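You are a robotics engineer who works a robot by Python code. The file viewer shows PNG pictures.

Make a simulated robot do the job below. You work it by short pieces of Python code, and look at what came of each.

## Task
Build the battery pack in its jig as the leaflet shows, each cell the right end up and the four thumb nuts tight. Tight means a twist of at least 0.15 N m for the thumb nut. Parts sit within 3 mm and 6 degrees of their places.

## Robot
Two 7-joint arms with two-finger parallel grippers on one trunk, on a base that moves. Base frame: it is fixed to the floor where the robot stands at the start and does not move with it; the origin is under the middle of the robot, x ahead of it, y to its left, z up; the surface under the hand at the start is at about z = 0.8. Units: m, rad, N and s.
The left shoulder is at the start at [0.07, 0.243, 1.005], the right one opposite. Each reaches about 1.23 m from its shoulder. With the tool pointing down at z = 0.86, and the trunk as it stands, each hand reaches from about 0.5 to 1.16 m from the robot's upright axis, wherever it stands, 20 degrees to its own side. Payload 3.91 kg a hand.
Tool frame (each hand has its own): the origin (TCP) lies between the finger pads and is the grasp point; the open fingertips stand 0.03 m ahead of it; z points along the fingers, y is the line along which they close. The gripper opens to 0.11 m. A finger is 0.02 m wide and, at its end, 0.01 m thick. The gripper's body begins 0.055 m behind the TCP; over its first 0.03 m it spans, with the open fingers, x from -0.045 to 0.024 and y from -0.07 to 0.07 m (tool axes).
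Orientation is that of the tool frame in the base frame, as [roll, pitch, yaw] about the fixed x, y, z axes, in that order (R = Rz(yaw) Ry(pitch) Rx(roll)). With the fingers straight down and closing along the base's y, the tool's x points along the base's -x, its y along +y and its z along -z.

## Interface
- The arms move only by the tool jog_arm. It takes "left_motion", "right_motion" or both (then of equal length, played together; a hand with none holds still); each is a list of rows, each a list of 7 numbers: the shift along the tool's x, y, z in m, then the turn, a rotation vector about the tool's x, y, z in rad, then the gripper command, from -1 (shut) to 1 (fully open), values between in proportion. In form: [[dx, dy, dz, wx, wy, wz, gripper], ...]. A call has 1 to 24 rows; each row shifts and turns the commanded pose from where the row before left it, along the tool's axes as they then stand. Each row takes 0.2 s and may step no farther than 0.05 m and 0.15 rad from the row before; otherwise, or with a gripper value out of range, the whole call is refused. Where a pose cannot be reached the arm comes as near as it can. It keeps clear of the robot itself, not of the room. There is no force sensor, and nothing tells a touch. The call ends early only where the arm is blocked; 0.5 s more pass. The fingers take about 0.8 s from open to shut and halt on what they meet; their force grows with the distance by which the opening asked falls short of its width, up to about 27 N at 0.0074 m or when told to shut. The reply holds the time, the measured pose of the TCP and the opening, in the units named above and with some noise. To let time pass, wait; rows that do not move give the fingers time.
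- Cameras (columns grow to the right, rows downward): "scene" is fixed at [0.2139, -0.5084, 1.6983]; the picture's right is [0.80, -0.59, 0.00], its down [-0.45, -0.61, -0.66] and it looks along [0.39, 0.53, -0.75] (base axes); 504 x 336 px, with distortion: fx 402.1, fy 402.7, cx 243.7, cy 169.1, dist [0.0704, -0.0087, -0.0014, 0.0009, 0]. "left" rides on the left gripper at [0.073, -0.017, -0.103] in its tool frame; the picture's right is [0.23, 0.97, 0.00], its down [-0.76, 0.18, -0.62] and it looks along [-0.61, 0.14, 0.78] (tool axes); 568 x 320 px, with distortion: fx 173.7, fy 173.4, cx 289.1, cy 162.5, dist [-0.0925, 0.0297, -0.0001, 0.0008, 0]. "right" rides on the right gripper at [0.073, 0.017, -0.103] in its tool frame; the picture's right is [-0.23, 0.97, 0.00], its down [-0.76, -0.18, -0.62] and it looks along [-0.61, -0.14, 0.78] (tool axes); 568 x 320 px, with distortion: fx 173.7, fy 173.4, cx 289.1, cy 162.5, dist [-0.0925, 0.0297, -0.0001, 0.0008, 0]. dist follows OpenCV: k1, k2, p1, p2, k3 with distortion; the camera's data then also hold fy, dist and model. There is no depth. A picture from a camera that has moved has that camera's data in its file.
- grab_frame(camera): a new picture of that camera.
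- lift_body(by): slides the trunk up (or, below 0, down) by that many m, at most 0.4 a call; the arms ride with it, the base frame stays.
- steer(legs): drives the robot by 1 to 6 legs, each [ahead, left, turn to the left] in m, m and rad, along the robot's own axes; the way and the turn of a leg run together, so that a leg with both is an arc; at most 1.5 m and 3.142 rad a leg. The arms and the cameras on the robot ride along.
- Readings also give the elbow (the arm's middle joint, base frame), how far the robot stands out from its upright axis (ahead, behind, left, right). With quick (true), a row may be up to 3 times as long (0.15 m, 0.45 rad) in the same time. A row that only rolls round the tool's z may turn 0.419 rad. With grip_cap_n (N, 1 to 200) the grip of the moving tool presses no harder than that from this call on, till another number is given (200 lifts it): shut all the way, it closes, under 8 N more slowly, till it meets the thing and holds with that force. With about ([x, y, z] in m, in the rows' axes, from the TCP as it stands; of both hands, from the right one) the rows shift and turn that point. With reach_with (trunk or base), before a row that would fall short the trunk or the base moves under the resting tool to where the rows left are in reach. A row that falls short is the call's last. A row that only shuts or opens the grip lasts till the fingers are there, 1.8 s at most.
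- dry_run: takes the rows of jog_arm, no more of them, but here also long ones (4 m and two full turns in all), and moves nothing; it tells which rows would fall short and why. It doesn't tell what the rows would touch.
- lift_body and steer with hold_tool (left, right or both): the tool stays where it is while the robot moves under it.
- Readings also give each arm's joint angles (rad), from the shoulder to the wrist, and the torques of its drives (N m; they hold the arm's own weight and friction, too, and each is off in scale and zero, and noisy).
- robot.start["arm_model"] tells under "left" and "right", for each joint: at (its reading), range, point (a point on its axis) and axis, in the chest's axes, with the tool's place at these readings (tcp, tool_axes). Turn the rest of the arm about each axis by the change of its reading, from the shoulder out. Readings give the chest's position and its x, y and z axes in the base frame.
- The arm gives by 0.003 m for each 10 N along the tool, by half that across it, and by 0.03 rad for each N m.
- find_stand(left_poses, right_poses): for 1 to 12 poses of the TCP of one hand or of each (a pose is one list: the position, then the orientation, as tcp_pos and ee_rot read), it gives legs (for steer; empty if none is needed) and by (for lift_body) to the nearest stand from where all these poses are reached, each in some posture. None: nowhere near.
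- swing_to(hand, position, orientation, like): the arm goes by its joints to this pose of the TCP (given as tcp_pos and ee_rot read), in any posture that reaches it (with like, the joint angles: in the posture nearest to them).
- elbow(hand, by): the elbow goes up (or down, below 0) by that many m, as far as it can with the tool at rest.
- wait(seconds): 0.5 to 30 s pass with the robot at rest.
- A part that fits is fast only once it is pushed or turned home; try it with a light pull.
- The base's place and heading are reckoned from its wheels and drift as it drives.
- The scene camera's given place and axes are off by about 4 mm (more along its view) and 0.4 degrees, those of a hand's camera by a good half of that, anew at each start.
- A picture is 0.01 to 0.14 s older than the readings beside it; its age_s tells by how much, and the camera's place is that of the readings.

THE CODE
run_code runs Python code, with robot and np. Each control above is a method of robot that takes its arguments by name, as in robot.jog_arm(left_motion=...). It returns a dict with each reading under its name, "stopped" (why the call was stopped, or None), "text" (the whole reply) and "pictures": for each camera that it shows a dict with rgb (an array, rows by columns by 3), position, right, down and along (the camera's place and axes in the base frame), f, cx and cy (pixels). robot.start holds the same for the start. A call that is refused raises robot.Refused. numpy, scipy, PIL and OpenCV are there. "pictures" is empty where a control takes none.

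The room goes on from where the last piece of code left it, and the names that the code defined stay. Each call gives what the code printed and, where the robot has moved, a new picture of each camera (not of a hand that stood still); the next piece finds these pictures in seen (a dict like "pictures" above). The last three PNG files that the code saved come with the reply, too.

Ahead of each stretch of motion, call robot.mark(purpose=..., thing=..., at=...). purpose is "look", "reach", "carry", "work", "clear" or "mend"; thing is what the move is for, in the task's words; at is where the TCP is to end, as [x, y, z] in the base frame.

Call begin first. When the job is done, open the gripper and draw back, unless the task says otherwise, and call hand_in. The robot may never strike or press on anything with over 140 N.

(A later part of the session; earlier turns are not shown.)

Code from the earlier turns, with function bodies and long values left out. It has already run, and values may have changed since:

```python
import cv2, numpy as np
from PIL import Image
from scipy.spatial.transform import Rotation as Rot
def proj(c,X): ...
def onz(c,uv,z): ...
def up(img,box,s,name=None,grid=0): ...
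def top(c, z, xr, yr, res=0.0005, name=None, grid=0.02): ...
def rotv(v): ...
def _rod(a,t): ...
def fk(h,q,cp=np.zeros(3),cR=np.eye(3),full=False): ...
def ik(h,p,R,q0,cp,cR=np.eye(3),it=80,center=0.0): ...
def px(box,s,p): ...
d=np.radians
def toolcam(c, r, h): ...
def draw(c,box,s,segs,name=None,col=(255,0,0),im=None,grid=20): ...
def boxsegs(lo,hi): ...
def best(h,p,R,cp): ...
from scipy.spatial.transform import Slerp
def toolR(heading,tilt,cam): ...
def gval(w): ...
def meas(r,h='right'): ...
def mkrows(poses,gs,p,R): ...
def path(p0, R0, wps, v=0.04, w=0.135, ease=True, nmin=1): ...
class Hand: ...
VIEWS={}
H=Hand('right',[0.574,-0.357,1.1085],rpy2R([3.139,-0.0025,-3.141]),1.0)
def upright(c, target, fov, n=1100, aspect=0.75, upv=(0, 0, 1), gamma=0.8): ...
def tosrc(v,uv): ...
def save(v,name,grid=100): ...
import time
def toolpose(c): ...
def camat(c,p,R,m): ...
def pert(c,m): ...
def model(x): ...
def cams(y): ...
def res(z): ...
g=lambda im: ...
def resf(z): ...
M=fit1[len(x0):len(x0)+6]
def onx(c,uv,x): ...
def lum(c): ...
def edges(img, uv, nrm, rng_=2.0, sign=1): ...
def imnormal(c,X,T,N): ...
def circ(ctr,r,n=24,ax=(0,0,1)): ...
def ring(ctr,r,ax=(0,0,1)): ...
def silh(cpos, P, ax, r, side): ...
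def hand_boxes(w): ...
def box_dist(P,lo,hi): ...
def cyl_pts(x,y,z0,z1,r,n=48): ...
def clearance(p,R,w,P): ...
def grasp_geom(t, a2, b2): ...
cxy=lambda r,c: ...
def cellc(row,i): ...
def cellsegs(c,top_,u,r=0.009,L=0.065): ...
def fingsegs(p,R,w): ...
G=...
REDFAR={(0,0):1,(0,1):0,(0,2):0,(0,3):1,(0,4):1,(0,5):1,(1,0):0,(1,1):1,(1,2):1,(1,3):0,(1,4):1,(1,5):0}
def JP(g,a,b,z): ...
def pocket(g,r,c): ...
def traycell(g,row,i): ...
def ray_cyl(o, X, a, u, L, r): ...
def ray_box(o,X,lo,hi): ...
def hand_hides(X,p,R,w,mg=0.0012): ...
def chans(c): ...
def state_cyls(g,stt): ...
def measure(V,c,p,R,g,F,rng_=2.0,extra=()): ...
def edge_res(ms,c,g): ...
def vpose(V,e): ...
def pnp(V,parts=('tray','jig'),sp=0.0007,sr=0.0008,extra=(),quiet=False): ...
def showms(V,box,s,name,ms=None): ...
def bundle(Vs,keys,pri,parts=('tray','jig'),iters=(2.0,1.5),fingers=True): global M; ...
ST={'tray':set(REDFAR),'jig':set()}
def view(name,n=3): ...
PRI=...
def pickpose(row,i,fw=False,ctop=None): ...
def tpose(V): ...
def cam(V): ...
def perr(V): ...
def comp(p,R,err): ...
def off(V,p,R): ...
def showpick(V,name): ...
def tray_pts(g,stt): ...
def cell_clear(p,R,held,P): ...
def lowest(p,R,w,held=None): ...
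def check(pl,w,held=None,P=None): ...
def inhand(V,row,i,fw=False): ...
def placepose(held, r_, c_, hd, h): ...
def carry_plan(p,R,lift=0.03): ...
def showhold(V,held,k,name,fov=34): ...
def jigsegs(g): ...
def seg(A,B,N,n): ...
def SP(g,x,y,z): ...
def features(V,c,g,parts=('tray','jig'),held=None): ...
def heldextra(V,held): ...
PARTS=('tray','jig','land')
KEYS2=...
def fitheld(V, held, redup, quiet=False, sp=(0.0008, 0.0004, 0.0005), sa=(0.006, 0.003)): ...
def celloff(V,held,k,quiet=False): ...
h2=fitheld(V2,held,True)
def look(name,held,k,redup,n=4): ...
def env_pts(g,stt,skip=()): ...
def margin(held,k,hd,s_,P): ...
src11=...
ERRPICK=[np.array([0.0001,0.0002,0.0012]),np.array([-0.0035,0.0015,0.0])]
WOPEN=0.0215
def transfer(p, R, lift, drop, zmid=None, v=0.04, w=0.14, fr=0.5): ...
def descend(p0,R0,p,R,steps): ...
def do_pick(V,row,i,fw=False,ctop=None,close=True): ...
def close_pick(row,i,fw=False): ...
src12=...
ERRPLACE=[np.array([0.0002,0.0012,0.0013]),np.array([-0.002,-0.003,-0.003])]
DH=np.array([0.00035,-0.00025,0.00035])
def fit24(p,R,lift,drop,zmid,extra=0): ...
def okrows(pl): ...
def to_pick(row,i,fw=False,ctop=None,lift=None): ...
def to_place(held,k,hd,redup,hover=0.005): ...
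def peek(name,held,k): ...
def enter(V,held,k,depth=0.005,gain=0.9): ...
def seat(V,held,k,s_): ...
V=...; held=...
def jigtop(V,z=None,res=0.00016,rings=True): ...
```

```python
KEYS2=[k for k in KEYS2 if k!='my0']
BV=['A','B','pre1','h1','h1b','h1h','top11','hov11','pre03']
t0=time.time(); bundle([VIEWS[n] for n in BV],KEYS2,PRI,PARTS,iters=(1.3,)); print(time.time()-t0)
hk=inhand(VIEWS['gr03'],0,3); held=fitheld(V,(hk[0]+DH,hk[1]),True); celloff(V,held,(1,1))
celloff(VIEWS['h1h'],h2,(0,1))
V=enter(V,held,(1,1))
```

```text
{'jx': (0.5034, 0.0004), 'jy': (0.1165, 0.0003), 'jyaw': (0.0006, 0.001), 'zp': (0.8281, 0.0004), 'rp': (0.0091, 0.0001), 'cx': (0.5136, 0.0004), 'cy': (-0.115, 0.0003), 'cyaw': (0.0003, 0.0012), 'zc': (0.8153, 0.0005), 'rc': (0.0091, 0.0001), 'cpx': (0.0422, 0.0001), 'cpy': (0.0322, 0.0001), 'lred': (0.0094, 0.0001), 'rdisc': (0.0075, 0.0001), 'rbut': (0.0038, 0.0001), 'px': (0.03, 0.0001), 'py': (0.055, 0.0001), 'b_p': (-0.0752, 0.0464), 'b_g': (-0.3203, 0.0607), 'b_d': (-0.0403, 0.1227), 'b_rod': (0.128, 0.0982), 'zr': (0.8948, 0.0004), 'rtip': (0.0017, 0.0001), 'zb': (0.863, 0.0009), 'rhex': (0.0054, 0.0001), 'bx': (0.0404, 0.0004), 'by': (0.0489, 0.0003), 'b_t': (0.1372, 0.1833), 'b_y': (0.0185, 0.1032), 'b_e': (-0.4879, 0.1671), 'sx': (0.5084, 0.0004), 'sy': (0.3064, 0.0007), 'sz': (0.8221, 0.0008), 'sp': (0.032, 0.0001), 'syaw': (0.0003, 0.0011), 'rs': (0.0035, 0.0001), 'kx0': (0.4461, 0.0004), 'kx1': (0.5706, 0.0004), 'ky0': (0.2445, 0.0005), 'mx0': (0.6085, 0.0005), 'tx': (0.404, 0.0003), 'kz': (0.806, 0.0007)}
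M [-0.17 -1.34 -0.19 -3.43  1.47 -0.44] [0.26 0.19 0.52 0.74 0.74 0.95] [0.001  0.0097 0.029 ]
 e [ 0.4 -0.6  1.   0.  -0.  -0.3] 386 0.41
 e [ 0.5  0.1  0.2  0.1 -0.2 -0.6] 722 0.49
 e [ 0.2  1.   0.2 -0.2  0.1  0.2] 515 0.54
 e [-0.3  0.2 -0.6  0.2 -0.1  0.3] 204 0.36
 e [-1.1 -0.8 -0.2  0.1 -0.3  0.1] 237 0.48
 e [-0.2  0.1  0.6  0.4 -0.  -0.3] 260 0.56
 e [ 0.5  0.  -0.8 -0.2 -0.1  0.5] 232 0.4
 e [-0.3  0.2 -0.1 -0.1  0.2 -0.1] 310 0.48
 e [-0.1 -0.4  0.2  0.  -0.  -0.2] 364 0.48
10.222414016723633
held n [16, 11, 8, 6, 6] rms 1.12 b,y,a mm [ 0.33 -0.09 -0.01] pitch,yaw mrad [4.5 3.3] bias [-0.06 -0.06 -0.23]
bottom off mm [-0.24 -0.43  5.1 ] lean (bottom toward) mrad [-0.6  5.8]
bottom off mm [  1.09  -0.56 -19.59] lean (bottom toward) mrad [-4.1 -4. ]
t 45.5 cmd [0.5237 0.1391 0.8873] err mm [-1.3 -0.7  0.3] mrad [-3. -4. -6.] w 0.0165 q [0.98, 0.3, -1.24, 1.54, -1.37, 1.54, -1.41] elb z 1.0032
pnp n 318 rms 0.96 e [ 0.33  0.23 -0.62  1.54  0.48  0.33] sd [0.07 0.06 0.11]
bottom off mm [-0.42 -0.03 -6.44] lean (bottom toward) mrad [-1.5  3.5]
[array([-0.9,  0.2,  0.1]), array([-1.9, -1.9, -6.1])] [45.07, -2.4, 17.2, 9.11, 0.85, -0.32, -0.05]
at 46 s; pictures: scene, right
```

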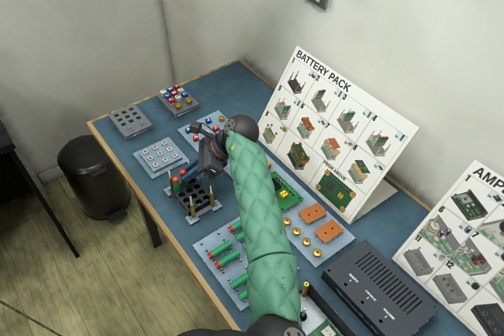

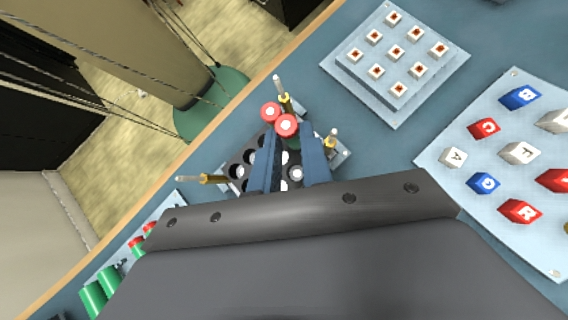

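```python
src13 = r'''
def topuv(V,held,redup):
    c=camat(V,np.zeros(3),np.eye(3),M); X,T,N=circ(held[0],G['rbut'] if redup else G['rdisc'],20,held[1]); uv,n=imnormal(c,X,T,N)
    e,sg,ok,v=edges(chans(V)['min'],uv,n,2.5,-1); dd=((e-uv)*n).sum(1); A=np.c_[n,np.ones(len(n))]
    return np.linalg.lstsq(A[ok],dd[ok],rcond=None)[0]
def entered(V,held,k,redup):
    t=topuv(V,held,redup); lag=perr(V)[0][2]-perr(VIEWS['hov%d%d'%k])[0][2]
    print('top shift px',t.round(2),'lag mm %.1f'%(lag*1e3)); return np.abs(t[:2]).max()<0.6 and V['off'][2]<-0.004
def maxdepth(held,k,mg=0.002,V=None):
    P=env_pts(G,ST); p,R=tpose(V); o,u=celloff(V,held,k,True); out=[]
    for s_ in np.arange(0.006,0.0191,0.001):
        pp=p-[o[0],o[1],o[2]+s_]; out.append((s_,min(clearance(pp,R,0.0218,P),clearance(pp,R,0.0175,P))))
    lim=min(mg,out[0][1]-0.0003); s_=0.006
    for a,b in out:
        if b<lim: break
        s_=a
    print('depth',round(s_,3),[round(b*1e3,1) for a,b in out]); return s_
def standing(V,k,redup):
    # where the top of a released cell is, against its seated place
    c=cam(V); q=pocket(G,*k)+[0,0,0.045]; X,T,N=circ(q,G['rbut'] if redup else G['rdisc'],20); uv,n=imnormal(c,X,T,N)
    e,sg,ok,v=edges(chans(V)['min'],uv,n,3.5,-1); dd=((e-uv)*n).sum(1); A=np.c_[n,np.ones(len(n))]
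    t=np.linalg.lstsq(A[ok],dd[ok],rcond=None)[0]; o=onz(c,proj(c,q)+t[:2],q[2])-q
    print('seated top off mm',(o[:2]*1e3).round(1),'size px',t[2].round(2)); return o
'''
open('lib13.py','w').write(src13); exec(src13)
assert entered(V,held,(1,1),True)
V=seat(V,held,(1,1),maxdepth(held,(1,1),0.0025,V)); standing(V,(1,1),True); standing(V,(0,1),True)
ERRPLACE=[np.array([-0.0003,0.0006,0.0011]),np.array([-0.001,-0.003,-0.005])]
ERRPICK=[np.array([0.0003,-0.0006,0.0013]),np.array([-0.001,0.0,0.0])]
V=to_pick(0,4); held=do_pick(V,0,4)
if held is not None:
    V,held=to_place(held,(2,1),133,True); showhold(V,held,(2,1),'a.png',30)
```

```text
top shift px [ 0.14  0.22 -0.03] lag mm -1.4
depth 0.019 [np.float64(4.6), np.float64(4.6), np.float64(4.6), np.float64(4.6), np.float64(4.6), np.float64(4.6), np.float64(4.6), np.float64(4.6), np.float64(4.6), np.float64(4.6), np.float64(4.6), np.float64(4.3), np.float64(3.5), np.float64(2.7)]
t 47.2 cmd [0.5239 0.1391 0.8748] err mm [-0.3 -0.7  0.7] mrad [-2. -0.  2.] w 0.0217 q [0.97, 0.3, -1.24, 1.53, -1.38, 1.54, -1.43] elb z 1.0007
pnp n 319 rms 0.93 e [-0.45  0.38 -0.6   0.67  1.16  0.1 ] sd [0.06 0.05 0.09]
seated top off mm [ 0.3 -0.1] size px -0.06
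seated top off mm [-0.2 -0. ] size px -0.09
rows 24 clear 0.0051 low 0.8248
t 52.5 cmd [ 0.5047 -0.1626  0.8531] err mm [-0.3 -0.6  2. ] mrad [-3. -0.  1.] w 0.0217 q [1.18, 0.68, -1.57, 1.66, -1.25, 1.79, 1.01] elb z 1.1141
pnp n 251 rms 0.94 e [ 0.03 -0.25  0.23 -0.34  0.04  0.24] sd [0.06 0.04 0.06]
off mm [-0.09 -0.42  0.32] mrad [-3.4 -1.5  0.6] [array([ 0.2, -1. ,  1.6]), array([-4.4, -1.5,  0.6])]
pnp n 209 rms 1.16 e [ 0.74 -1.08  0.88  0.32 -0.11 -0.51] sd [0.04 0.03 0.05]
off mm [-0.36 -0.5  -0.4 ] mrad [-2.9 -0.4  1.5] [array([-0.2, -1.5,  1.2]), array([-7.3, -2. ,  2.2])]
t 54.5 cmd [ 0.5048 -0.1622  0.8378] err mm [-1.4  0.6  1.2] mrad [-8.  0.  3.] w 0.0165 q [1.16, 0.68, -1.57, 1.64, -1.27, 1.78, 1.0] elb z 1.107
held [0.0162 0.     0.0176] [-0.7069  0.      0.7073]
rows 21 [0.0325 0.0155 0.8474]
t 59.1 cmd [0.5445 0.1343 0.973 ] err mm [-1.5  0.   0.9] mrad [-6. -1. -6.] w 0.0165 q [1.04, 0.35, -1.18, 1.64, -1.35, 1.45, -1.16] elb z 1.0331
pnp n 244 rms 0.65 e [ 0.21  0.94  0.06  0.74  0.57 -0.1 ] sd [0.17 0.17 0.21]
held n [16, 14, 5, 3, 5] rms 0.87 b,y,a mm [-0.62 -0.13  0.09] pitch,yaw mrad [2.5 0.6] bias [-0.06 -0.05 -0.07]
bottom off mm [-0.3  -0.8  79.34] lean (bottom toward) mrad [-4.4 -1.2]
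[array([-0.7,  0.4,  0.5]), array([-4.4,  0.1, -5.8])]
[0.0038 0.006  0.8323]
t 60.6 cmd [0.5443 0.1349 0.8984] err mm [0.5 1.9 1.8] mrad [-7.  3. -6.] w 0.0165 q [0.98, 0.35, -1.21, 1.58, -1.4, 1.41, -1.24] elb z 1.0031
pnp n 332 rms 0.80 e [ 0.12 -0.3  -0.42  1.27  2.12 -0.73] sd [0.09 0.08 0.13]
held n [16, 11, 6, 7, 6] rms 0.87 b,y,a mm [0.03 0.04 0.02] pitch,yaw mrad [1.8 0.5] bias [-0.01 -0.13  0.06]
bottom off mm [0.78 0.68 5.11] lean (bottom toward) mrad [-7.7  0.8]
[array([0.7, 1.1, 0.9]), array([-3.6,  5.4, -7.7])]
at 61 s; pictures: scene, right, a.png
```

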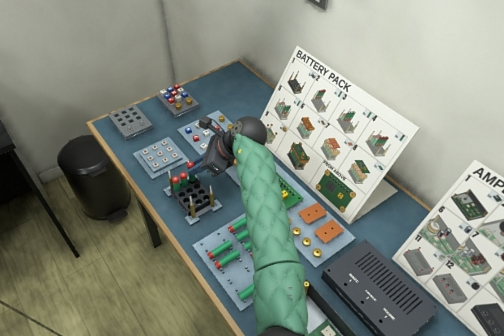

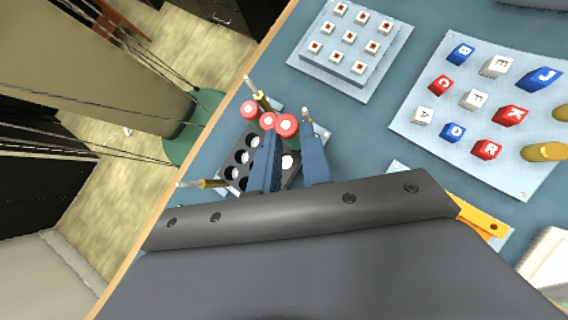

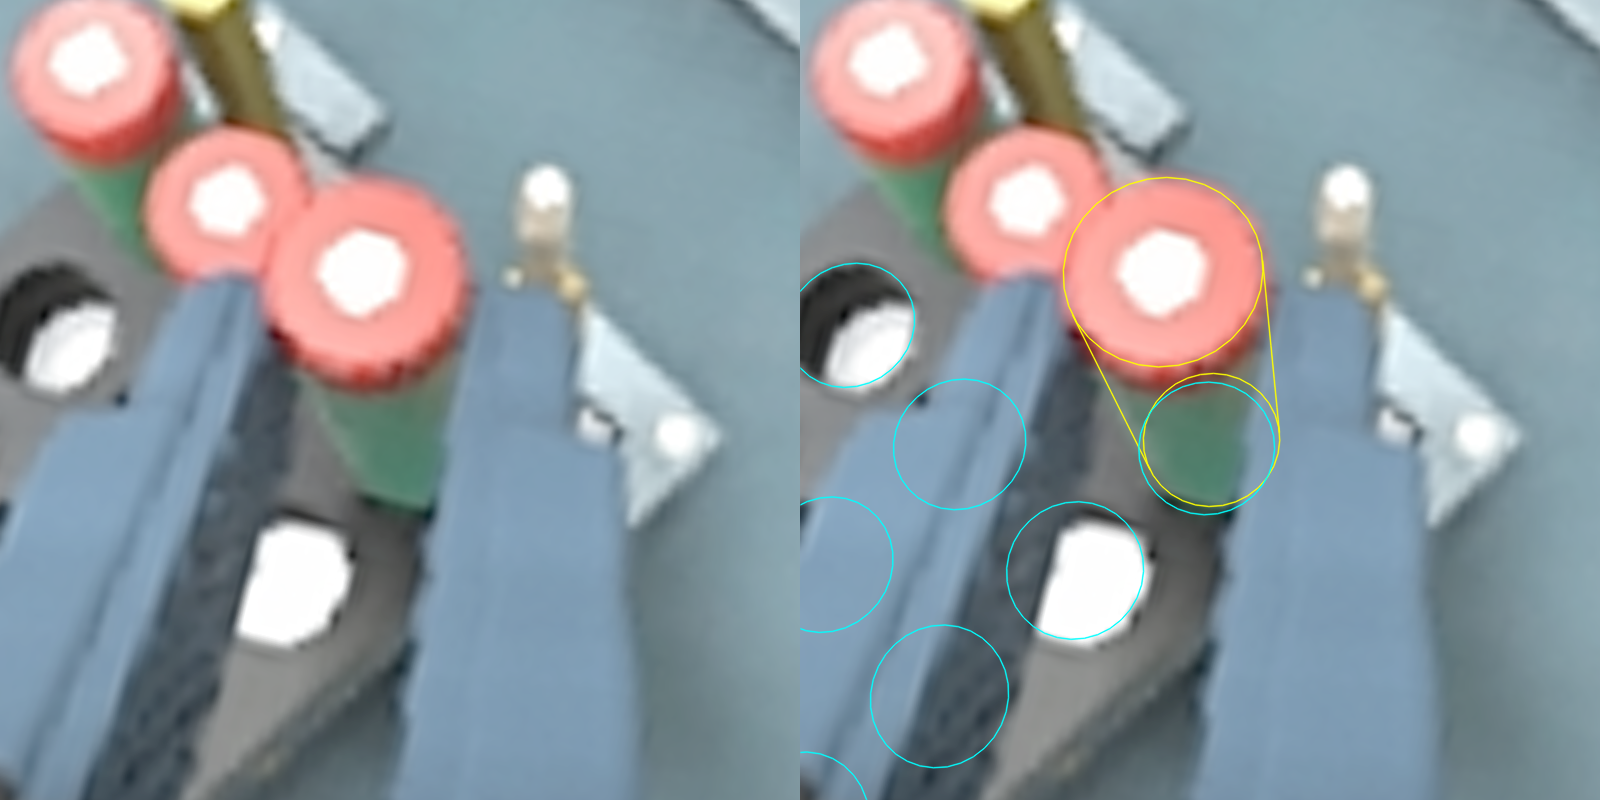

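```python
V=enter(V,held,(2,1),gain=0.75); ok=entered(V,held,(2,1),True); print(ok)
```

```text
t 61.9 cmd [0.5438 0.1344 0.8883] err mm [-0.5  0.9  0.7] mrad [-5.  4. -9.] w 0.0165 q [0.97, 0.35, -1.22, 1.57, -1.4, 1.41, -1.25] elb z 1.0006
pnp n 319 rms 0.78 e [-0.48  0.11 -0.2   0.61  1.66  1.12] sd [0.08 0.06 0.11]
bottom off mm [-0.96  0.31 -5.73] lean (bottom toward) mrad [-9.1  0.4]
[array([-0.3,  1.2,  0.1]), array([-4.1,  6.7, -7.9])] [45.72, -0.4, 17.97, 9.17, 0.85, -0.15, -0.03]
top shift px [-0.03  0.17  0.01] lag mm -0.7
True
at 62 s; pictures: scene, right
```

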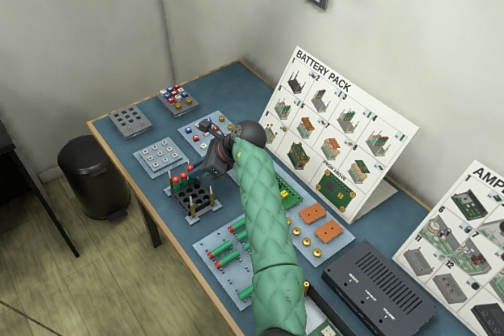

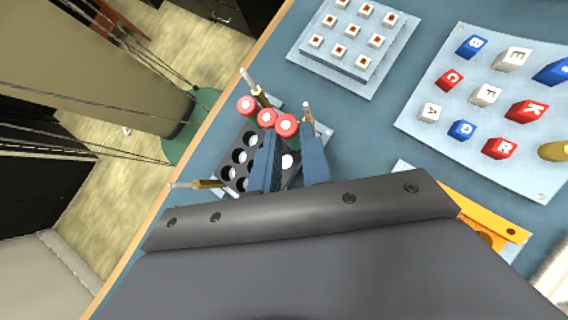

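```python
V=seat(V,held,(2,1),maxdepth(held,(2,1),0.002,V)); standing(V,(2,1),True)
ERRPICK=[np.array([0.0001,-0.0001,0.0013]),np.array([-0.003,0.0,0.0])]
V=to_pick(0,1); held=do_pick(V,0,1)
if held is not None:
    V,held=to_place(held,(0,2),86,False); showhold(V,held,(0,2),'a.png',30); showms(V,(150,0,480,215),4,'b.png')
```

```text
depth 0.016 [np.float64(3.1), np.float64(3.0), np.float64(3.0), np.float64(3.0), np.float64(3.0), np.float64(3.0), np.float64(3.0), np.float64(3.0), np.float64(3.0), np.float64(2.7), np.float64(2.0), np.float64(1.3), np.float64(0.6), np.float64(0.6)]
t 63.8 cmd [0.5442 0.1343 0.878 ] err mm [-0.2  1.   2.7] mrad [-9. -4.  2.] w 0.0216 q [0.96, 0.34, -1.23, 1.56, -1.41, 1.41, -1.27] elb z 0.997
pnp n 317 rms 0.85 e [-0.17 -0.02 -0.6   1.09  3.78  0.04] sd [0.07 0.06 0.11]
seated top off mm [ 0.5 -0.5] size px -0.12
rows 24 clear 0.0025 low 0.8248
Traceback (most recent call last):
  File "code46", line 4, in <module>
    V=to_pick(0,1); held=do_pick(V,0,1)
AssertionError: [0.0037 0.0181 0.02   0.023  0.0294 0.0378 0.0331 0.0182 0.0025 0.0044
 0.0096 0.0229 0.0351 0.0383 0.0433 0.0507 0.0519 0.0474 0.0369 0.0282
 0.0211 0.0186 0.0084 0.0054]
at 64 s; pictures: scene, right
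```

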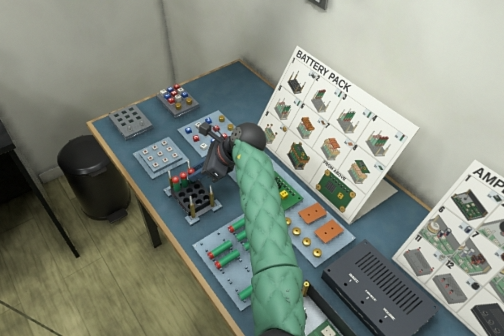

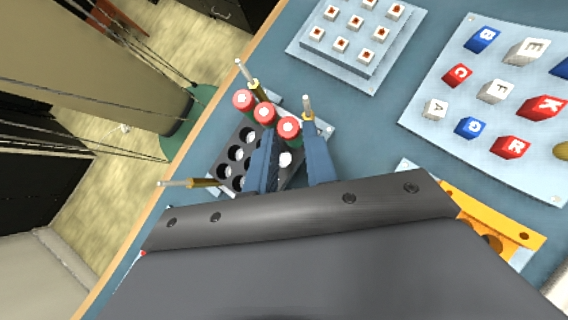

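```python
src14 = r'''
def dense(pl):
    out=[]; p,R=H.p,H.R
    for q,S in pl:
        out.append((0.5*(p+q),rotv(0.5*Rot.from_matrix(S@R.T).as_rotvec())@R)); out.append((q,S)); p,R=q,S
    return out
def to_pick(row,i,fw=False,ctop=None,lift=None,R_=None):
    p,R=pickpose(row,i,fw,ctop); pc,Rc=comp(p+[0,0,0.015],R,ERRPICK); P=np.vstack([env_pts(G,ST),tray_pts(G,ST)])
    for zm in (0.94,0.95,0.96,0.975):
        pl=fit24(pc,Rc,zm-0.008-H.p[2],0.016,zm,2); pl+=descend(*pl[-1],pc,Rc,[0.012,0.004])
        ck=check(dense(pl),WOPEN,P=P)
        if ck[5:-6,0].min()>0.012: break
    print('rows',len(pl),'zm',zm,'clear',ck[:5,0].round(4),ck[5:-6,0].min().round(4),'low',ck[:,2].min().round(4)); t=H.dry(pl)
    assert 'every row' in t,t
    assert ck[5:-6,0].min()>0.008 and ck[:,0].min()>-0.0005,ck[:,0].round(4)
    robot.mark(purpose='reach',thing='cell %d'%(len(ST['jig'])+1),at=list(p))
    H.run(pl,gval(WOPEN)); V=view('pre%d%d'%(row,i),3); pnp(V,('tray','jig')); print(off(V,p+[0,0,0.015],R),[np.round(a*1e3,1).tolist() for a in perr(V)]); return V
def maxdepth(held,k,mg=0.002,V=None):
    P=env_pts(G,ST); p,R=tpose(V); o,u=celloff(V,held,k,True); out=[]
    for s_ in np.arange(0.006,0.0191,0.001):
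        pp=p-[o[0],o[1],o[2]+s_]; out.append((s_,min(clearance(pp,R,0.0218,P),clearance(pp,R,0.0175,P))))
    lim=min(mg,out[0][1]-0.0003); s_=0.006
    for a,b in out:
        if b<lim: break
        s_=a
    print('depth',round(s_,3),np.round([b*1e3 for a,b in out],1)); return s_
'''
open('lib14.py','w').write(src14); exec(src14)
V=to_pick(0,1); held=do_pick(V,0,1)
if held is not None:
    V,held=to_place(held,(0,2),86,False); showhold(V,held,(0,2),'a.png',30); showms(V,(150,0,480,215),4,'b.png')
```

```text
rows 24 zm 0.95 clear [0.0013 0.0039 0.0103 0.0242 0.0264] 0.0172 low 0.8248
t 69.2 cmd [ 0.5049 -0.0666  0.8531] err mm [0.1 1.4 1. ] mrad [-3. -1.  3.] w 0.0216 q [1.18, 0.54, -1.57, 1.61, -1.23, 1.75, 1.1] elb z 1.1017
pnp n 351 rms 0.81 e [-0.16 -0.28  0.72 -1.16  0.18 -1.48] sd [0.04 0.03 0.03]
off mm [-0.26  0.44  1.04] mrad [-0.1 -3.1  1.5] [[-0.2, 0.3, 2.3], [-3.1, -3.1, 1.5]]
pnp n 265 rms 1.05 e [ 0.02  0.08  0.03  0.67 -0.55  0.28] sd [0.03 0.03 0.04]
off mm [ 0.57 -0.57 -0.  ] mrad [ 0.4 -2.9  2.6] [array([ 0.4, -0.2,  2.3]), array([-2.7, -5.9,  4. ])]
t 70.8 cmd [ 0.5052 -0.0671  0.8371] err mm [-0.5  1.6  2.1] mrad [-4. -4.  4.] w 0.017 q [1.17, 0.53, -1.58, 1.6, -1.25, 1.74, 1.09] elb z 1.0923
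held [0.0156 0.     0.0177] [-0.7083  0.      0.7059]
rows 17 [0.0336 0.0043 0.8478]
Traceback (most recent call last):
  File "code47", line 32, in <module>
    V,held=to_place(held,(0,2),86,False); showhold(V,held,(0,2),'a.png',30); showms(V,(150,0,480,215),4,'b.png')
           ~~~~~~~~^^^^^^^^^^^^^^^^^^^^^
AssertionError: [[0.0116 0.0197 0.826 ]
 [0.0336 0.0329 0.8478]
 [0.0534 0.0489 0.8625]
 [0.0692 0.0641 0.875 ]
 [0.0752 0.0793 0.8851]
 [0.0648 0.0718 0.8927]
 [0.0577 0.0598 0.8979]
 [0.0539 0.0481 0.9003]
 [0.0523 0.0366 0.9001]
 [0.0508 0.0246 0.8992]
 [0.0478 0.0119 0.8988]
 [0.0455 0.0043 0.8991]
 [0.0469 0.0087 0.8999]
 [0.052  0.019  0.9013]
 [0.06   0.0337 0.9032]
 [0.0701 0.0353 0.9057]
 [0.0716 0.0343 0.907 ]]
at 71 s; pictures: scene, right
```

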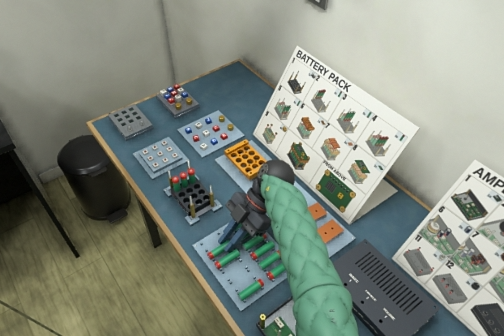

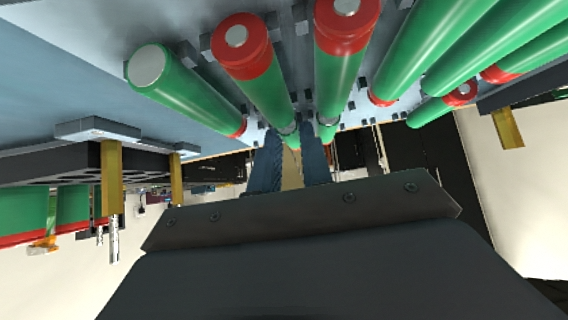

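```python
src15 = r'''
def to_place(held,k,hd,redup,hover=0.005,dh=True):
    held=(held[0]+(DH if dh else 0),held[1]); P=np.vstack([env_pts(G,ST),tray_pts(G,ST)])
    p,R=placepose(held,k[0],k[1],hd,0.080); pc,Rc=comp(p,R,ERRPLACE)
    for dz in (-0.006,0.002,0.010,0.02):
        pl=fit24(pc,Rc,0.03,0.0,pc[2]+dz); ck=check(dense(pl),0.0165,held,P)
        if ck[3:,:2].min()>0.011: break
    print('rows',len(pl),dz,ck[3:].min(0).round(4)); t=H.dry(pl)
    assert 'every row' in t,t
    assert ck[3:,:2].min()>0.008,ck.round(4)
    robot.mark(purpose='carry',thing='cell %d'%(len(ST['jig'])+1),at=list(placepose(held,k[0],k[1],hd,-0.015)[0]))
    H.run(pl); V,hh,o,u=look('top%d%d'%k,held,k,redup,3); e1=perr(V); print([np.round(a*1e3,1).tolist() for a in e1])
    return lower(V,hh,k,hd,redup,hover)
def lower(V,hh,k,hd,redup,hover=0.005):
    e1=perr(V)
    e=[0.6*e1[0]+0.4*ERRPLACE[0],0.6*e1[1]+0.4*ERRPLACE[1]] if abs(hd-138)<20 else [e1[0]+[0,0,0.0003],e1[1]]
    p,R=placepose(hh,k[0],k[1],hd,hover); pc,Rc=comp(p,R,e)
    pl=descend(H.p,H.R,pc+[0,0,0.045],Rc,[0.012,0.018])+descend(pc+[0,0,0.045],Rc,pc,Rc,[0.02,0.015,0.007,0.003])
    ck=check([(a+e[0],rotv(e[1])@b) for a,b in pl],0.0175,hh); print(ck.min(0).round(4)); assert ck[:,:2].min()>0.001,ck.round(4)
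    H.run(pl); V,hh,o,u=look('hov%d%d'%k,hh,k,redup); print([np.round(a*1e3,1).tolist() for a in perr(V)])
    return V,hh
'''
open('lib15.py','w').write(src15); exec(src15)
V,held=to_place(held,(0,2),86,False); showhold(V,held,(0,2),'a.png',30); showms(V,(150,0,480,215),4,'b.png')
```

```text
rows 17 0.01 [0.0354 0.0157 0.8498]
t 74.7 cmd [0.4783 0.1038 0.9734] err mm [0.1 0.8 0.9] mrad [-0. -1. -2.] w 0.0169 q [1.07, 0.6, -1.36, 2.08, -1.9, 0.91, -0.12] elb z 1.0664
pnp n 228 rms 0.72 e [-0.53  0.7  -0.09  0.28 -0.17 -0.6 ] sd [0.16 0.19 0.28]
held n [16, 16, 8, 4] rms 0.60 b,y,a mm [-0.49  0.   -0.08] pitch,yaw mrad [-6.7  0.6] bias [0.27 0.52 0.04]
bottom off mm [-1.800e-01  5.000e-02  7.975e+01] lean (bottom toward) mrad [-0.7 -4.9]
[[-0.3, 1.4, 0.7], [0.9, -2.2, -2.6]]
[0.0164 0.0058 0.8331]
t 76.2 cmd [0.4784 0.1035 0.8982] err mm [0.  0.8 1.3] mrad [-5. -2. -2.] w 0.0169 q [0.99, 0.59, -1.4, 2.01, -1.95, 0.84, -0.18] elb z 1.0321
pnp n 273 rms 0.77 e [-0.65  0.16  0.03  0.95 -0.96 -1.09] sd [0.08 0.1  0.17]
held n [16, 16, 8, 5] rms 0.68 b,y,a mm [-0.04  0.09 -0.08] pitch,yaw mrad [-3.1  0.1] bias [0.31 0.33 0.02]
bottom off mm [-0.13 -0.82  5.21] lean (bottom toward) mrad [-0.1 -7.5]
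[[-0.5, 1.0, 1.3], [-3.5, -2.2, -1.4]]
at 76 s; pictures: scene, right, a.png, b.png
```

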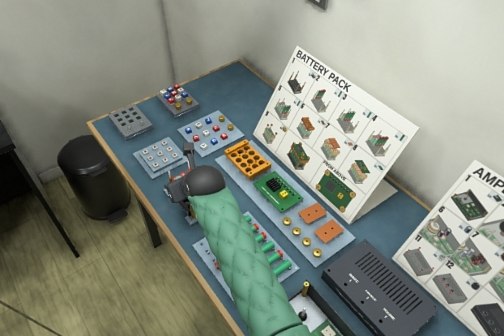

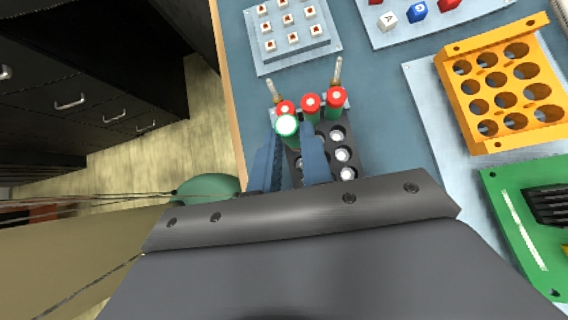

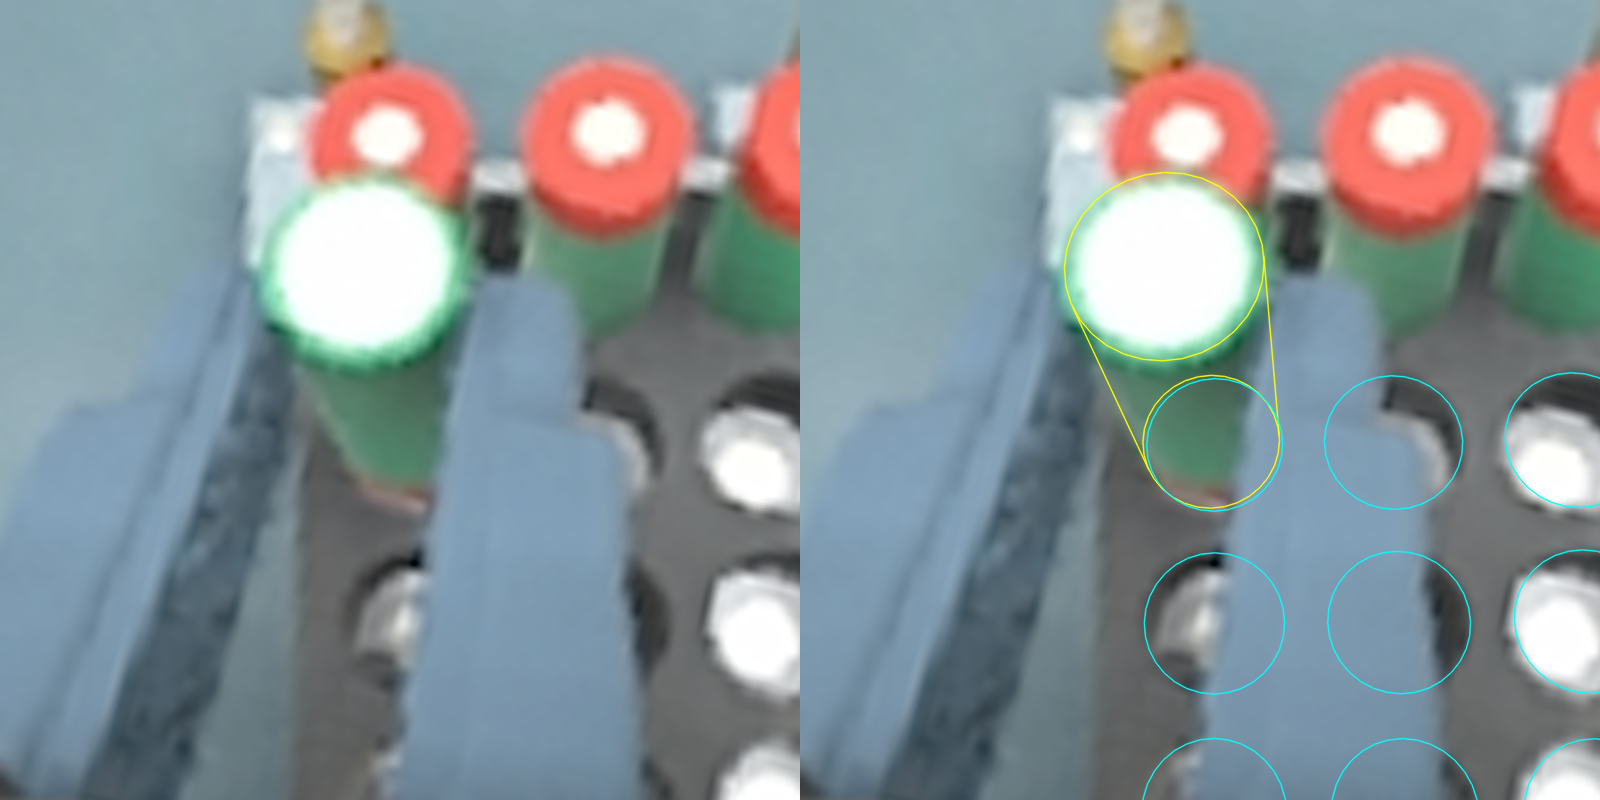

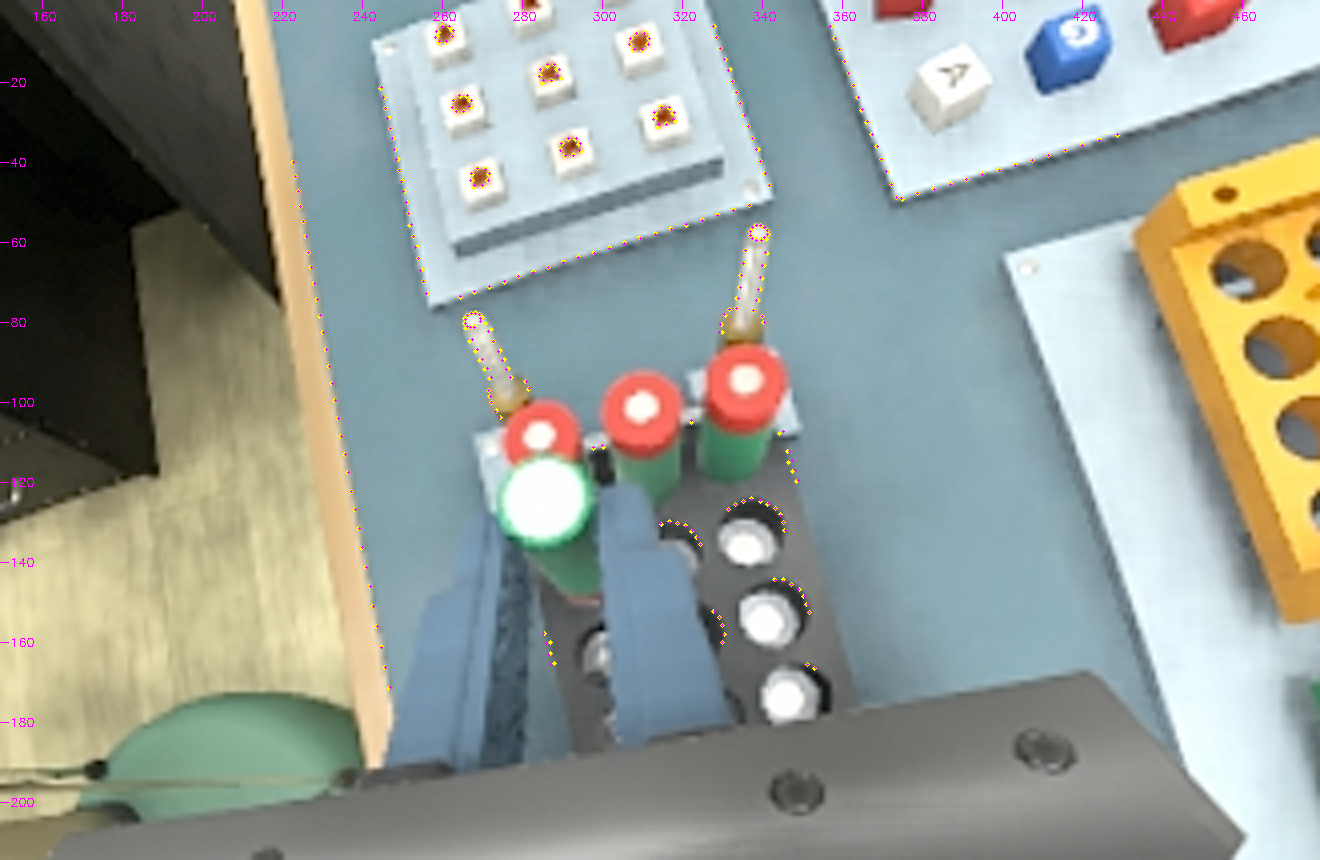

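```python
s_=open('lib10.py').read().replace("    add(lambda t,u:circ(t+0.0648*u","    if redup: add(lambda t,u:circ(t+0.0648*u").replace("sa=(0.006,0.003)","sa=(0.004,0.0025)").replace("RR=0.0092","RR=0.0094")
open('lib10.py','w').write(s_); exec(s_)
KIN=None
def look(name,held,k,redup,n=4):
    V=view(name,n); V['extra']=heldextra(V,held); pnp(V,PARTS,extra=V['extra'],sp=0.0008,sr=0.0009); hh=fitheld(V,KIN,redup); o,u=celloff(V,hh,k); V['off']=o; return V,hh,o,u
def close_pick(row,i,fw=False):
    global KIN
    H.grip(-1.0); V=view('gr%d%d'%(row,i),3); pnp(V,('tray','jig'),quiet=True); held=inhand(V,row,i,fw); ST['tray'].discard((row,i))
    assert 0.0155<V['r']['right_grip_width']<0.0178
    KIN=(held[0]+DH,held[1]); print('held',held[0].round(4),held[1].round(4)); return held
DH=np.array([0.0002,-0.00025,0.0002])
hk=inhand(VIEWS['gr01'],0,1); KIN=(hk[0]+DH,hk[1])
held=fitheld(V,KIN,False); celloff(V,held,(0,2))
V=enter(V,held,(0,2),gain=0.75); ok=entered(V,held,(0,2),False); print(ok)
```

```text
held n [16, 16, 8] rms 0.72 b,y,a mm [-0.16  0.06 -0.05] pitch,yaw mrad [-0.6 -0.2] bias [0.3  0.32 0.06]
bottom off mm [-0.16 -0.18  5.1 ] lean (bottom toward) mrad [-0.3  1.8]
t 77.5 cmd [0.4785 0.1036 0.8881] err mm [-0.7  0.1  2.2] mrad [-3. -1.  1.] w 0.0169 q [0.98, 0.59, -1.41, 2.0, -1.96, 0.83, -0.19] elb z 1.031
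pnp n 259 rms 0.78 e [-0.57  0.05 -0.39  1.36 -1.3  -0.45] sd [0.08 0.09 0.16]
bottom off mm [-0.6  -0.35 -4.73] lean (bottom toward) mrad [-0.5  4.2]
[array([-1.1,  0.6,  1.5]), array([-1.1, -2. , -0.8])] [38.39, 4.84, 17.07, 8.07, 0.21, -0.38, 0.01]
top shift px [-0.13 -0.13  0.45] lag mm 0.2
True
at 78 s; pictures: scene, right
```

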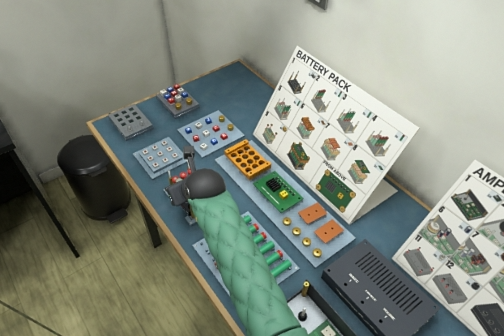

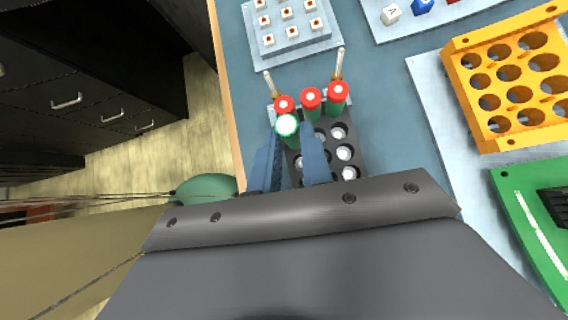

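```python
def cycle(src,k,hd,redup,fw=False,ctop=None):
    global V,held
    assert bool(REDFAR[src])==(redup!=fw)
    V=to_pick(*src,fw,ctop); held=do_pick(V,*src,fw,ctop)
    if held is None: return False
    V,held=to_place(held,k,hd,redup,dh=True)
    if np.abs(V['off'][:2]).max()>0.002: print('far off'); return False
    V=enter(V,held,k,gain=0.8); ok=entered(V,held,k,redup); print('ENTERED',ok); return ok
def finish(k,redup,mg=0.002):
    global V
    V=seat(V,held,k,maxdepth(held,k,mg,V)); standing(V,k,redup)
ERRPICK=[np.array([0.0001,-0.0001,0.0016]),np.array([-0.003,-0.001,0.001])]
ERRPLACE=[np.array([-0.0001,0.0008,0.0008]),np.array([-0.002,0.0,-0.006])]
finish((0,2),False)
ok=cycle((0,2),(1,2),134,False)
```

```text
depth 0.019 [11.6 11.6 11.6 10.8  9.9  9.1  8.3  7.5  6.9  6.3  5.8  5.3  4.9  4.6]
t 79.3 cmd [0.4788 0.1038 0.8738] err mm [2.2 0.7 2.5] mrad [-5.  3.  1.] w 0.0216 q [0.96, 0.59, -1.41, 1.99, -1.96, 0.82, -0.21] elb z 1.0216
pnp n 209 rms 0.71 e [-1.28  0.17 -0.46  0.32  0.13 -1.24] sd [0.07 0.1  0.16]
seated top off mm [-0.1 -0.2] size px 0.37
rows 20 zm 0.94 clear [0.0006 0.0015 0.0134 0.0312 0.032 ] 0.0165 low 0.8245
t 83.8 cmd [ 0.5049 -0.0988  0.8528] err mm [-0.3  1.   1.3] mrad [-1. -3. -3.] w 0.0216 q [1.15, 0.59, -1.53, 1.63, -1.25, 1.78, 1.08] elb z 1.095
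pnp n 293 rms 0.80 e [-0.45 -0.99  0.76  1.36  0.39 -0.16] sd [0.05 0.03 0.04]
off mm [-0.15  0.44 -0.19] mrad [ 2.7 -2.5 -4.3] [[-0.0, 0.3, 1.4], [-0.3, -3.5, -3.3]]
pnp n 237 rms 1.21 e [ 0.5  -0.52  0.62  0.04  0.59  1.57] sd [0.04 0.03 0.04]
off mm [-0.43 -1.05 -0.33] mrad [-1.5  2.9  0.4] [array([-0.5, -0.7,  1.1]), array([-1.8, -0.6, -2.9])]
t 85.2 cmd [ 0.5051 -0.0992  0.838 ] err mm [-0.4 -0.7  0.2] mrad [ 0.  0. -5.] w 0.0167 q [1.14, 0.58, -1.54, 1.61, -1.27, 1.78, 1.06] elb z 1.0894
held [0.016  0.     0.0176] [-0.7049  0.      0.7093]
rows 21 -0.006 [0.0425 0.0138 0.8479]
t 89.8 cmd [0.5204 0.1106 0.9734] err mm [-0.1  1.5  0.3] mrad [-4. -0. -2.] w 0.0166 q [1.0, 0.4, -1.15, 1.71, -1.36, 1.48, -1.15] elb z 1.0234
pnp n 275 rms 0.65 e [ 0.41  0.44  0.07  0.13  0.18 -0.74] sd [0.15 0.13 0.23]
held n [16, 14, 4] rms 0.57 b,y,a mm [-0.12 -0.11 -0.07] pitch,yaw mrad [0.6 0.1] bias [ 0.78  0.67 -0.03]
bottom off mm [6.000e-02 5.700e-01 7.998e+01] lean (bottom toward) mrad [-1.1  0.2]
[[0.1, 1.6, 0.7], [-2.3, 0.7, -3.8]]
[0.007  0.0058 0.8331]
t 91.3 cmd [0.5203 0.1103 0.8985] err mm [-1.   1.7  1. ] mrad [-5.  1. -2.] w 0.0166 q [0.94, 0.39, -1.19, 1.66, -1.42, 1.43, -1.23] elb z 0.9936
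pnp n 296 rms 0.71 e [-0.17 -0.6  -0.5   1.06  0.98 -1.  ] sd [0.08 0.07 0.12]
held n [13, 11, 8] rms 0.61 b,y,a mm [-0.02  0.04 -0.1 ] pitch,yaw mrad [-0.2 -0.2] bias [0.76 0.48 0.1 ]
bottom off mm [-1.74 -0.42  4.8 ] lean (bottom toward) mrad [-2.  -1.6]
[[-1.6, 0.8, 0.5], [-3.1, 2.8, -4.4]]
t 92.6 cmd [0.5217 0.1106 0.8887] err mm [0.6 2.5 2.5] mrad [-3.  7. -3.] w 0.0166 q [0.93, 0.39, -1.19, 1.64, -1.42, 1.43, -1.25] elb z 0.99
pnp n 306 rms 0.76 e [-1.06 -0.12  0.14  0.02  0.54 -1.1 ] sd [0.07 0.06 0.1 ]
bottom off mm [ 0.56  0.81 -3.58] lean (bottom toward) mrad [-6.9 -0.4]
[array([-0.4,  1.6,  1.8]), array([-1.9,  7.7, -4. ])] [42.74, 1.35, 16.68, 7.74, 0.16, -0.19, -0.1]
top shift px [-0.19 -0.01  0.92] lag mm 1.3
ENTERED False
at 93 s; pictures: scene, right
```

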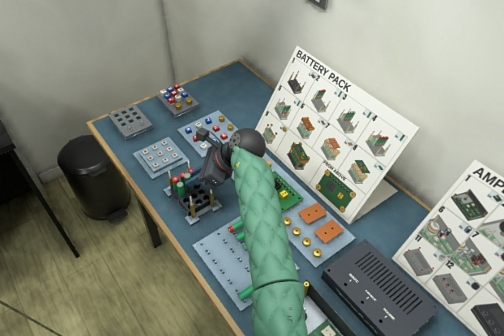

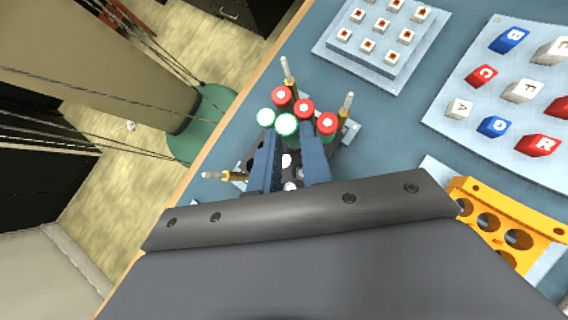

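```python
g=lambda im:(255*(im/255.)**0.55).astype(np.uint8)
Image.fromarray(np.hstack([g(up(VIEWS[n]['rgb'],(265,108,315,168),12,None,10)) for n in ('hov12','in12')])).save('a.png')
print(topuv(VIEWS['hov12'],held,False),topuv(VIEWS['in12'],held,False))
```

```text
[0.1257192  0.06213808 0.65794972] [-0.18816522 -0.01307283  0.91685355]
at 93 s; pictures: a.png
```

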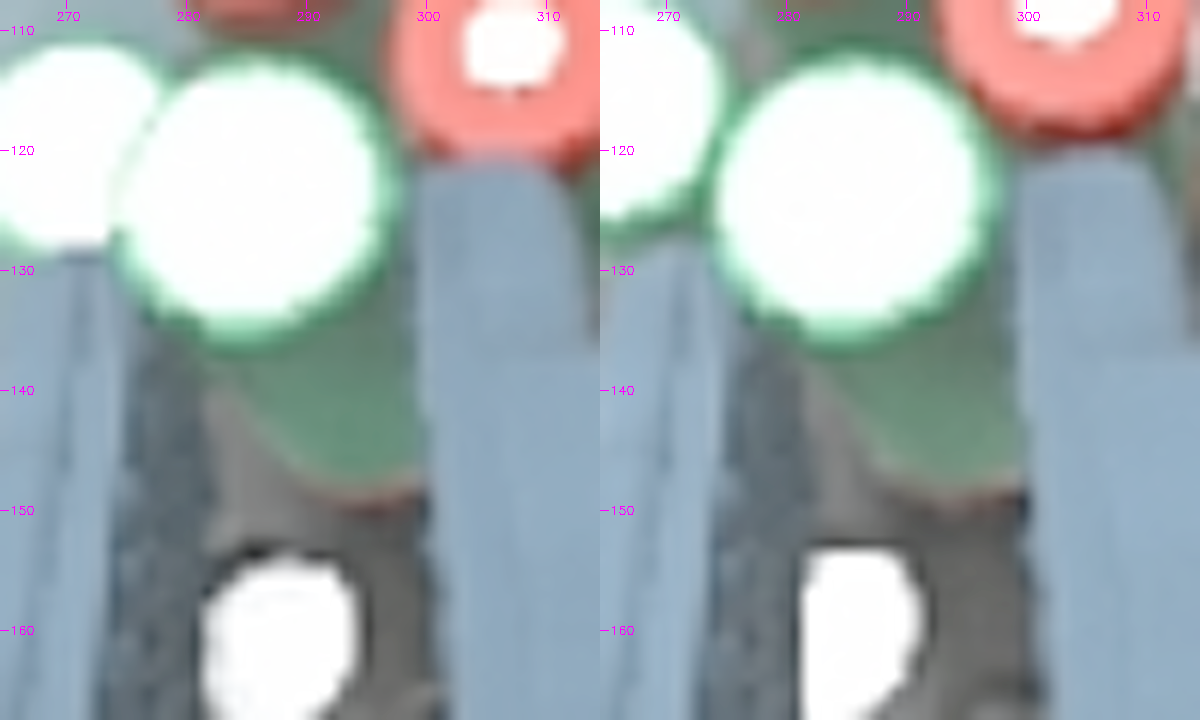

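```python
src16 = r'''
def seat(V,held,k,s_,redup):
    o,u=celloff(V,held,k,True); dz=-s_-o[2]
    if dz<-0.001:
        n=max(1,int(np.ceil(-dz/0.004))); a=H.p+[-0.6*o[0],-0.6*o[1],dz/n]
        pl=[(a,H.R)]+(descend(a,H.R,a+[0,0,dz-dz/n],H.R,[1]*(n-1)) if n>1 else []); H.run(pl,show=False)
        V=peek('st%d%d'%k,held,k); t=topuv(V,held,redup); print('top shift',t.round(2))
        assert abs(V['off'][2]+s_)<0.003 and np.abs(t[:2]).max()<0.9
    robot.mark(purpose='clear',thing='cell %d'%(len(ST['jig'])+1),at=list(H.p+[0,0,0.05]))
    H.grip(gval(WOPEN)); ST['jig'].add(k)
    V=view('rel%d%d'%k,3); pnp(V,PARTS,sp=0.0008,sr=0.0009); return V
def finish(k,redup,mg=0.002):
    global V
    V=seat(V,held,k,maxdepth(held,k,mg,V),redup); return standing(V,k,redup)
def entered(V,held,k,redup):
    t=topuv(V,held,redup); lag=perr(V)[0][2]-perr(VIEWS['hov%d%d'%k])[0][2]
    print('top shift px',t.round(2),'lag mm %.1f'%(lag*1e3)); return np.abs(t[:2]).max()<0.6 and V['off'][2]<-0.0033
'''
open('lib16.py','w').write(src16); exec(src16)
finish((1,2),False)
ok=cycle((1,0),(2,2),135,False)
```

```text
depth 0.019 [3.2 3.2 3.2 3.2 3.2 3.2 3.2 3.2 3.2 3.2 3.2 3.2 2.9 2.2]
pnp n 272 rms 0.87 e [-0.48 -0.13  0.08  1.23  2.12 -0.52] sd [0.07 0.06 0.1 ]
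bottom off mm [  0.14   0.13 -19.57] lean (bottom toward) mrad [-7.  -0.9]
[array([-0.5,  1.4,  1.2]), array([-2.4,  7.8, -2.6])] [44.03, 2.01, 17.21, 8.37, 0.19, -0.55, -0.03]
top shift [-0.23 -0.02  0.88]
t 94.6 cmd [0.5214 0.1101 0.8732] err mm [0.8 2.2 0.6] mrad [-3. -3. -0.] w 0.0216 q [0.92, 0.39, -1.2, 1.63, -1.43, 1.42, -1.27] elb z 0.9857
pnp n 269 rms 0.86 e [-0.33  0.19 -0.16  1.05  2.45 -1.37] sd [0.07 0.06 0.1 ]
seated top off mm [0.3 0. ] size px 0.8
rows 24 zm 0.94 clear [0.0015 0.0025 0.0136 0.0312 0.0316] 0.012 low 0.8245
t 99.9 cmd [ 0.5893 -0.0345  0.8528] err mm [-0.5  1.   1.5] mrad [-2. -0. -3.] w 0.0216 q [1.27, 0.4, -1.65, 1.36, -1.16, 1.76, 0.98] elb z 1.1312
pnp n 299 rms 0.95 e [-0.1   0.4   0.95 -0.34 -0.6  -0.69] sd [0.07 0.05 0.05]
off mm [-0.85  1.22  0.54] mrad [ 0.7 -1.1 -4.9] [[-0.7, 1.1, 2.1], [-2.3, -2.1, -3.9]]
pnp n 213 rms 1.09 e [-0.05 -0.61  0.09  0.99 -3.48  0.75] sd [0.09 0.06 0.07]
off mm [-0.4  -0.42 -0.45] mrad [ 1.5 -3.6 -3.8] [array([-1.1,  0.7,  1.7]), array([-0.8, -5.6, -7.6])]
t 101.5 cmd [ 0.5901 -0.0357  0.8373] err mm [-0.5  1.1  1.6] mrad [-2.  1. -0.] w 0.0167 q [1.26, 0.39, -1.66, 1.33, -1.18, 1.76, 0.95] elb z 1.1221
held [0.0152 0.     0.0174] [-0.7088  0.      0.7054]
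rows 21 0.002 [0.0319 0.0125 0.8494]
t 106.0 cmd [0.5442 0.1114 0.9738] err mm [-0.8  1.8  1.6] mrad [-1.  2.  0.] w 0.0167 q [1.07, 0.39, -1.22, 1.65, -1.3, 1.45, -1.22] elb z 1.0487
pnp n 311 rms 0.68 e [ 0.5  -0.27 -0.36  0.36  0.12 -1.66] sd [0.15 0.13 0.21]
held n [15, 12, 5] rms 1.26 b,y,a mm [-0.18 -0.06 -0.01] pitch,yaw mrad [0.9 0.6] bias [ 0.86  0.38 -0.23]
bottom off mm [ 0.19  0.29 79.61] lean (bottom toward) mrad [-2.   2.6]
[[0.2, 1.1, 0.3], [-0.4, 1.8, -3.7]]
[0.0105 0.0058 0.8331]
t 107.7 cmd [0.5439 0.1114 0.899 ] err mm [0.9 1.1 1.1] mrad [-6. -3. -5.] w 0.0167 q [1.01, 0.39, -1.25, 1.59, -1.35, 1.41, -1.29] elb z 1.0214
pnp n 314 rms 0.77 e [-0.95 -0.52  0.59  0.85  2.85 -0.41] sd [0.09 0.08 0.12]
held n [15, 14, 8] rms 0.97 b,y,a mm [-0.16  0.08 -0.05] pitch,yaw mrad [0.3 0.2] bias [ 0.61  0.65 -0.  ]
bottom off mm [ 0.3  -0.21  5.79] lean (bottom toward) mrad [ 2.  -3.9]
[[0.1, 0.9, 1.4], [-4.2, -0.8, -5.3]]
t 109.0 cmd [0.5437 0.1116 0.8883] err mm [0.3 0.8 1.6] mrad [-5. -2. -5.] w 0.0167 q [1.0, 0.39, -1.26, 1.58, -1.36, 1.41, -1.3] elb z 1.017
pnp n 287 rms 0.77 e [-0.02  0.48 -0.03  0.88  2.77 -0.85] sd [0.09 0.08 0.13]
bottom off mm [-0.27 -0.33 -4.72] lean (bottom toward) mrad [ 0.6 -3. ]
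[array([-0.1,  0.6,  1.6]), array([-3.4,  0.6, -4.9])] [45.19, 1.12, 17.58, 8.57, 0.84, -0.14, -0.02]
top shift px [-0.08 -0.14  0.81] lag mm 0.2
ENTERED True
at 109 s; pictures: scene, right
```

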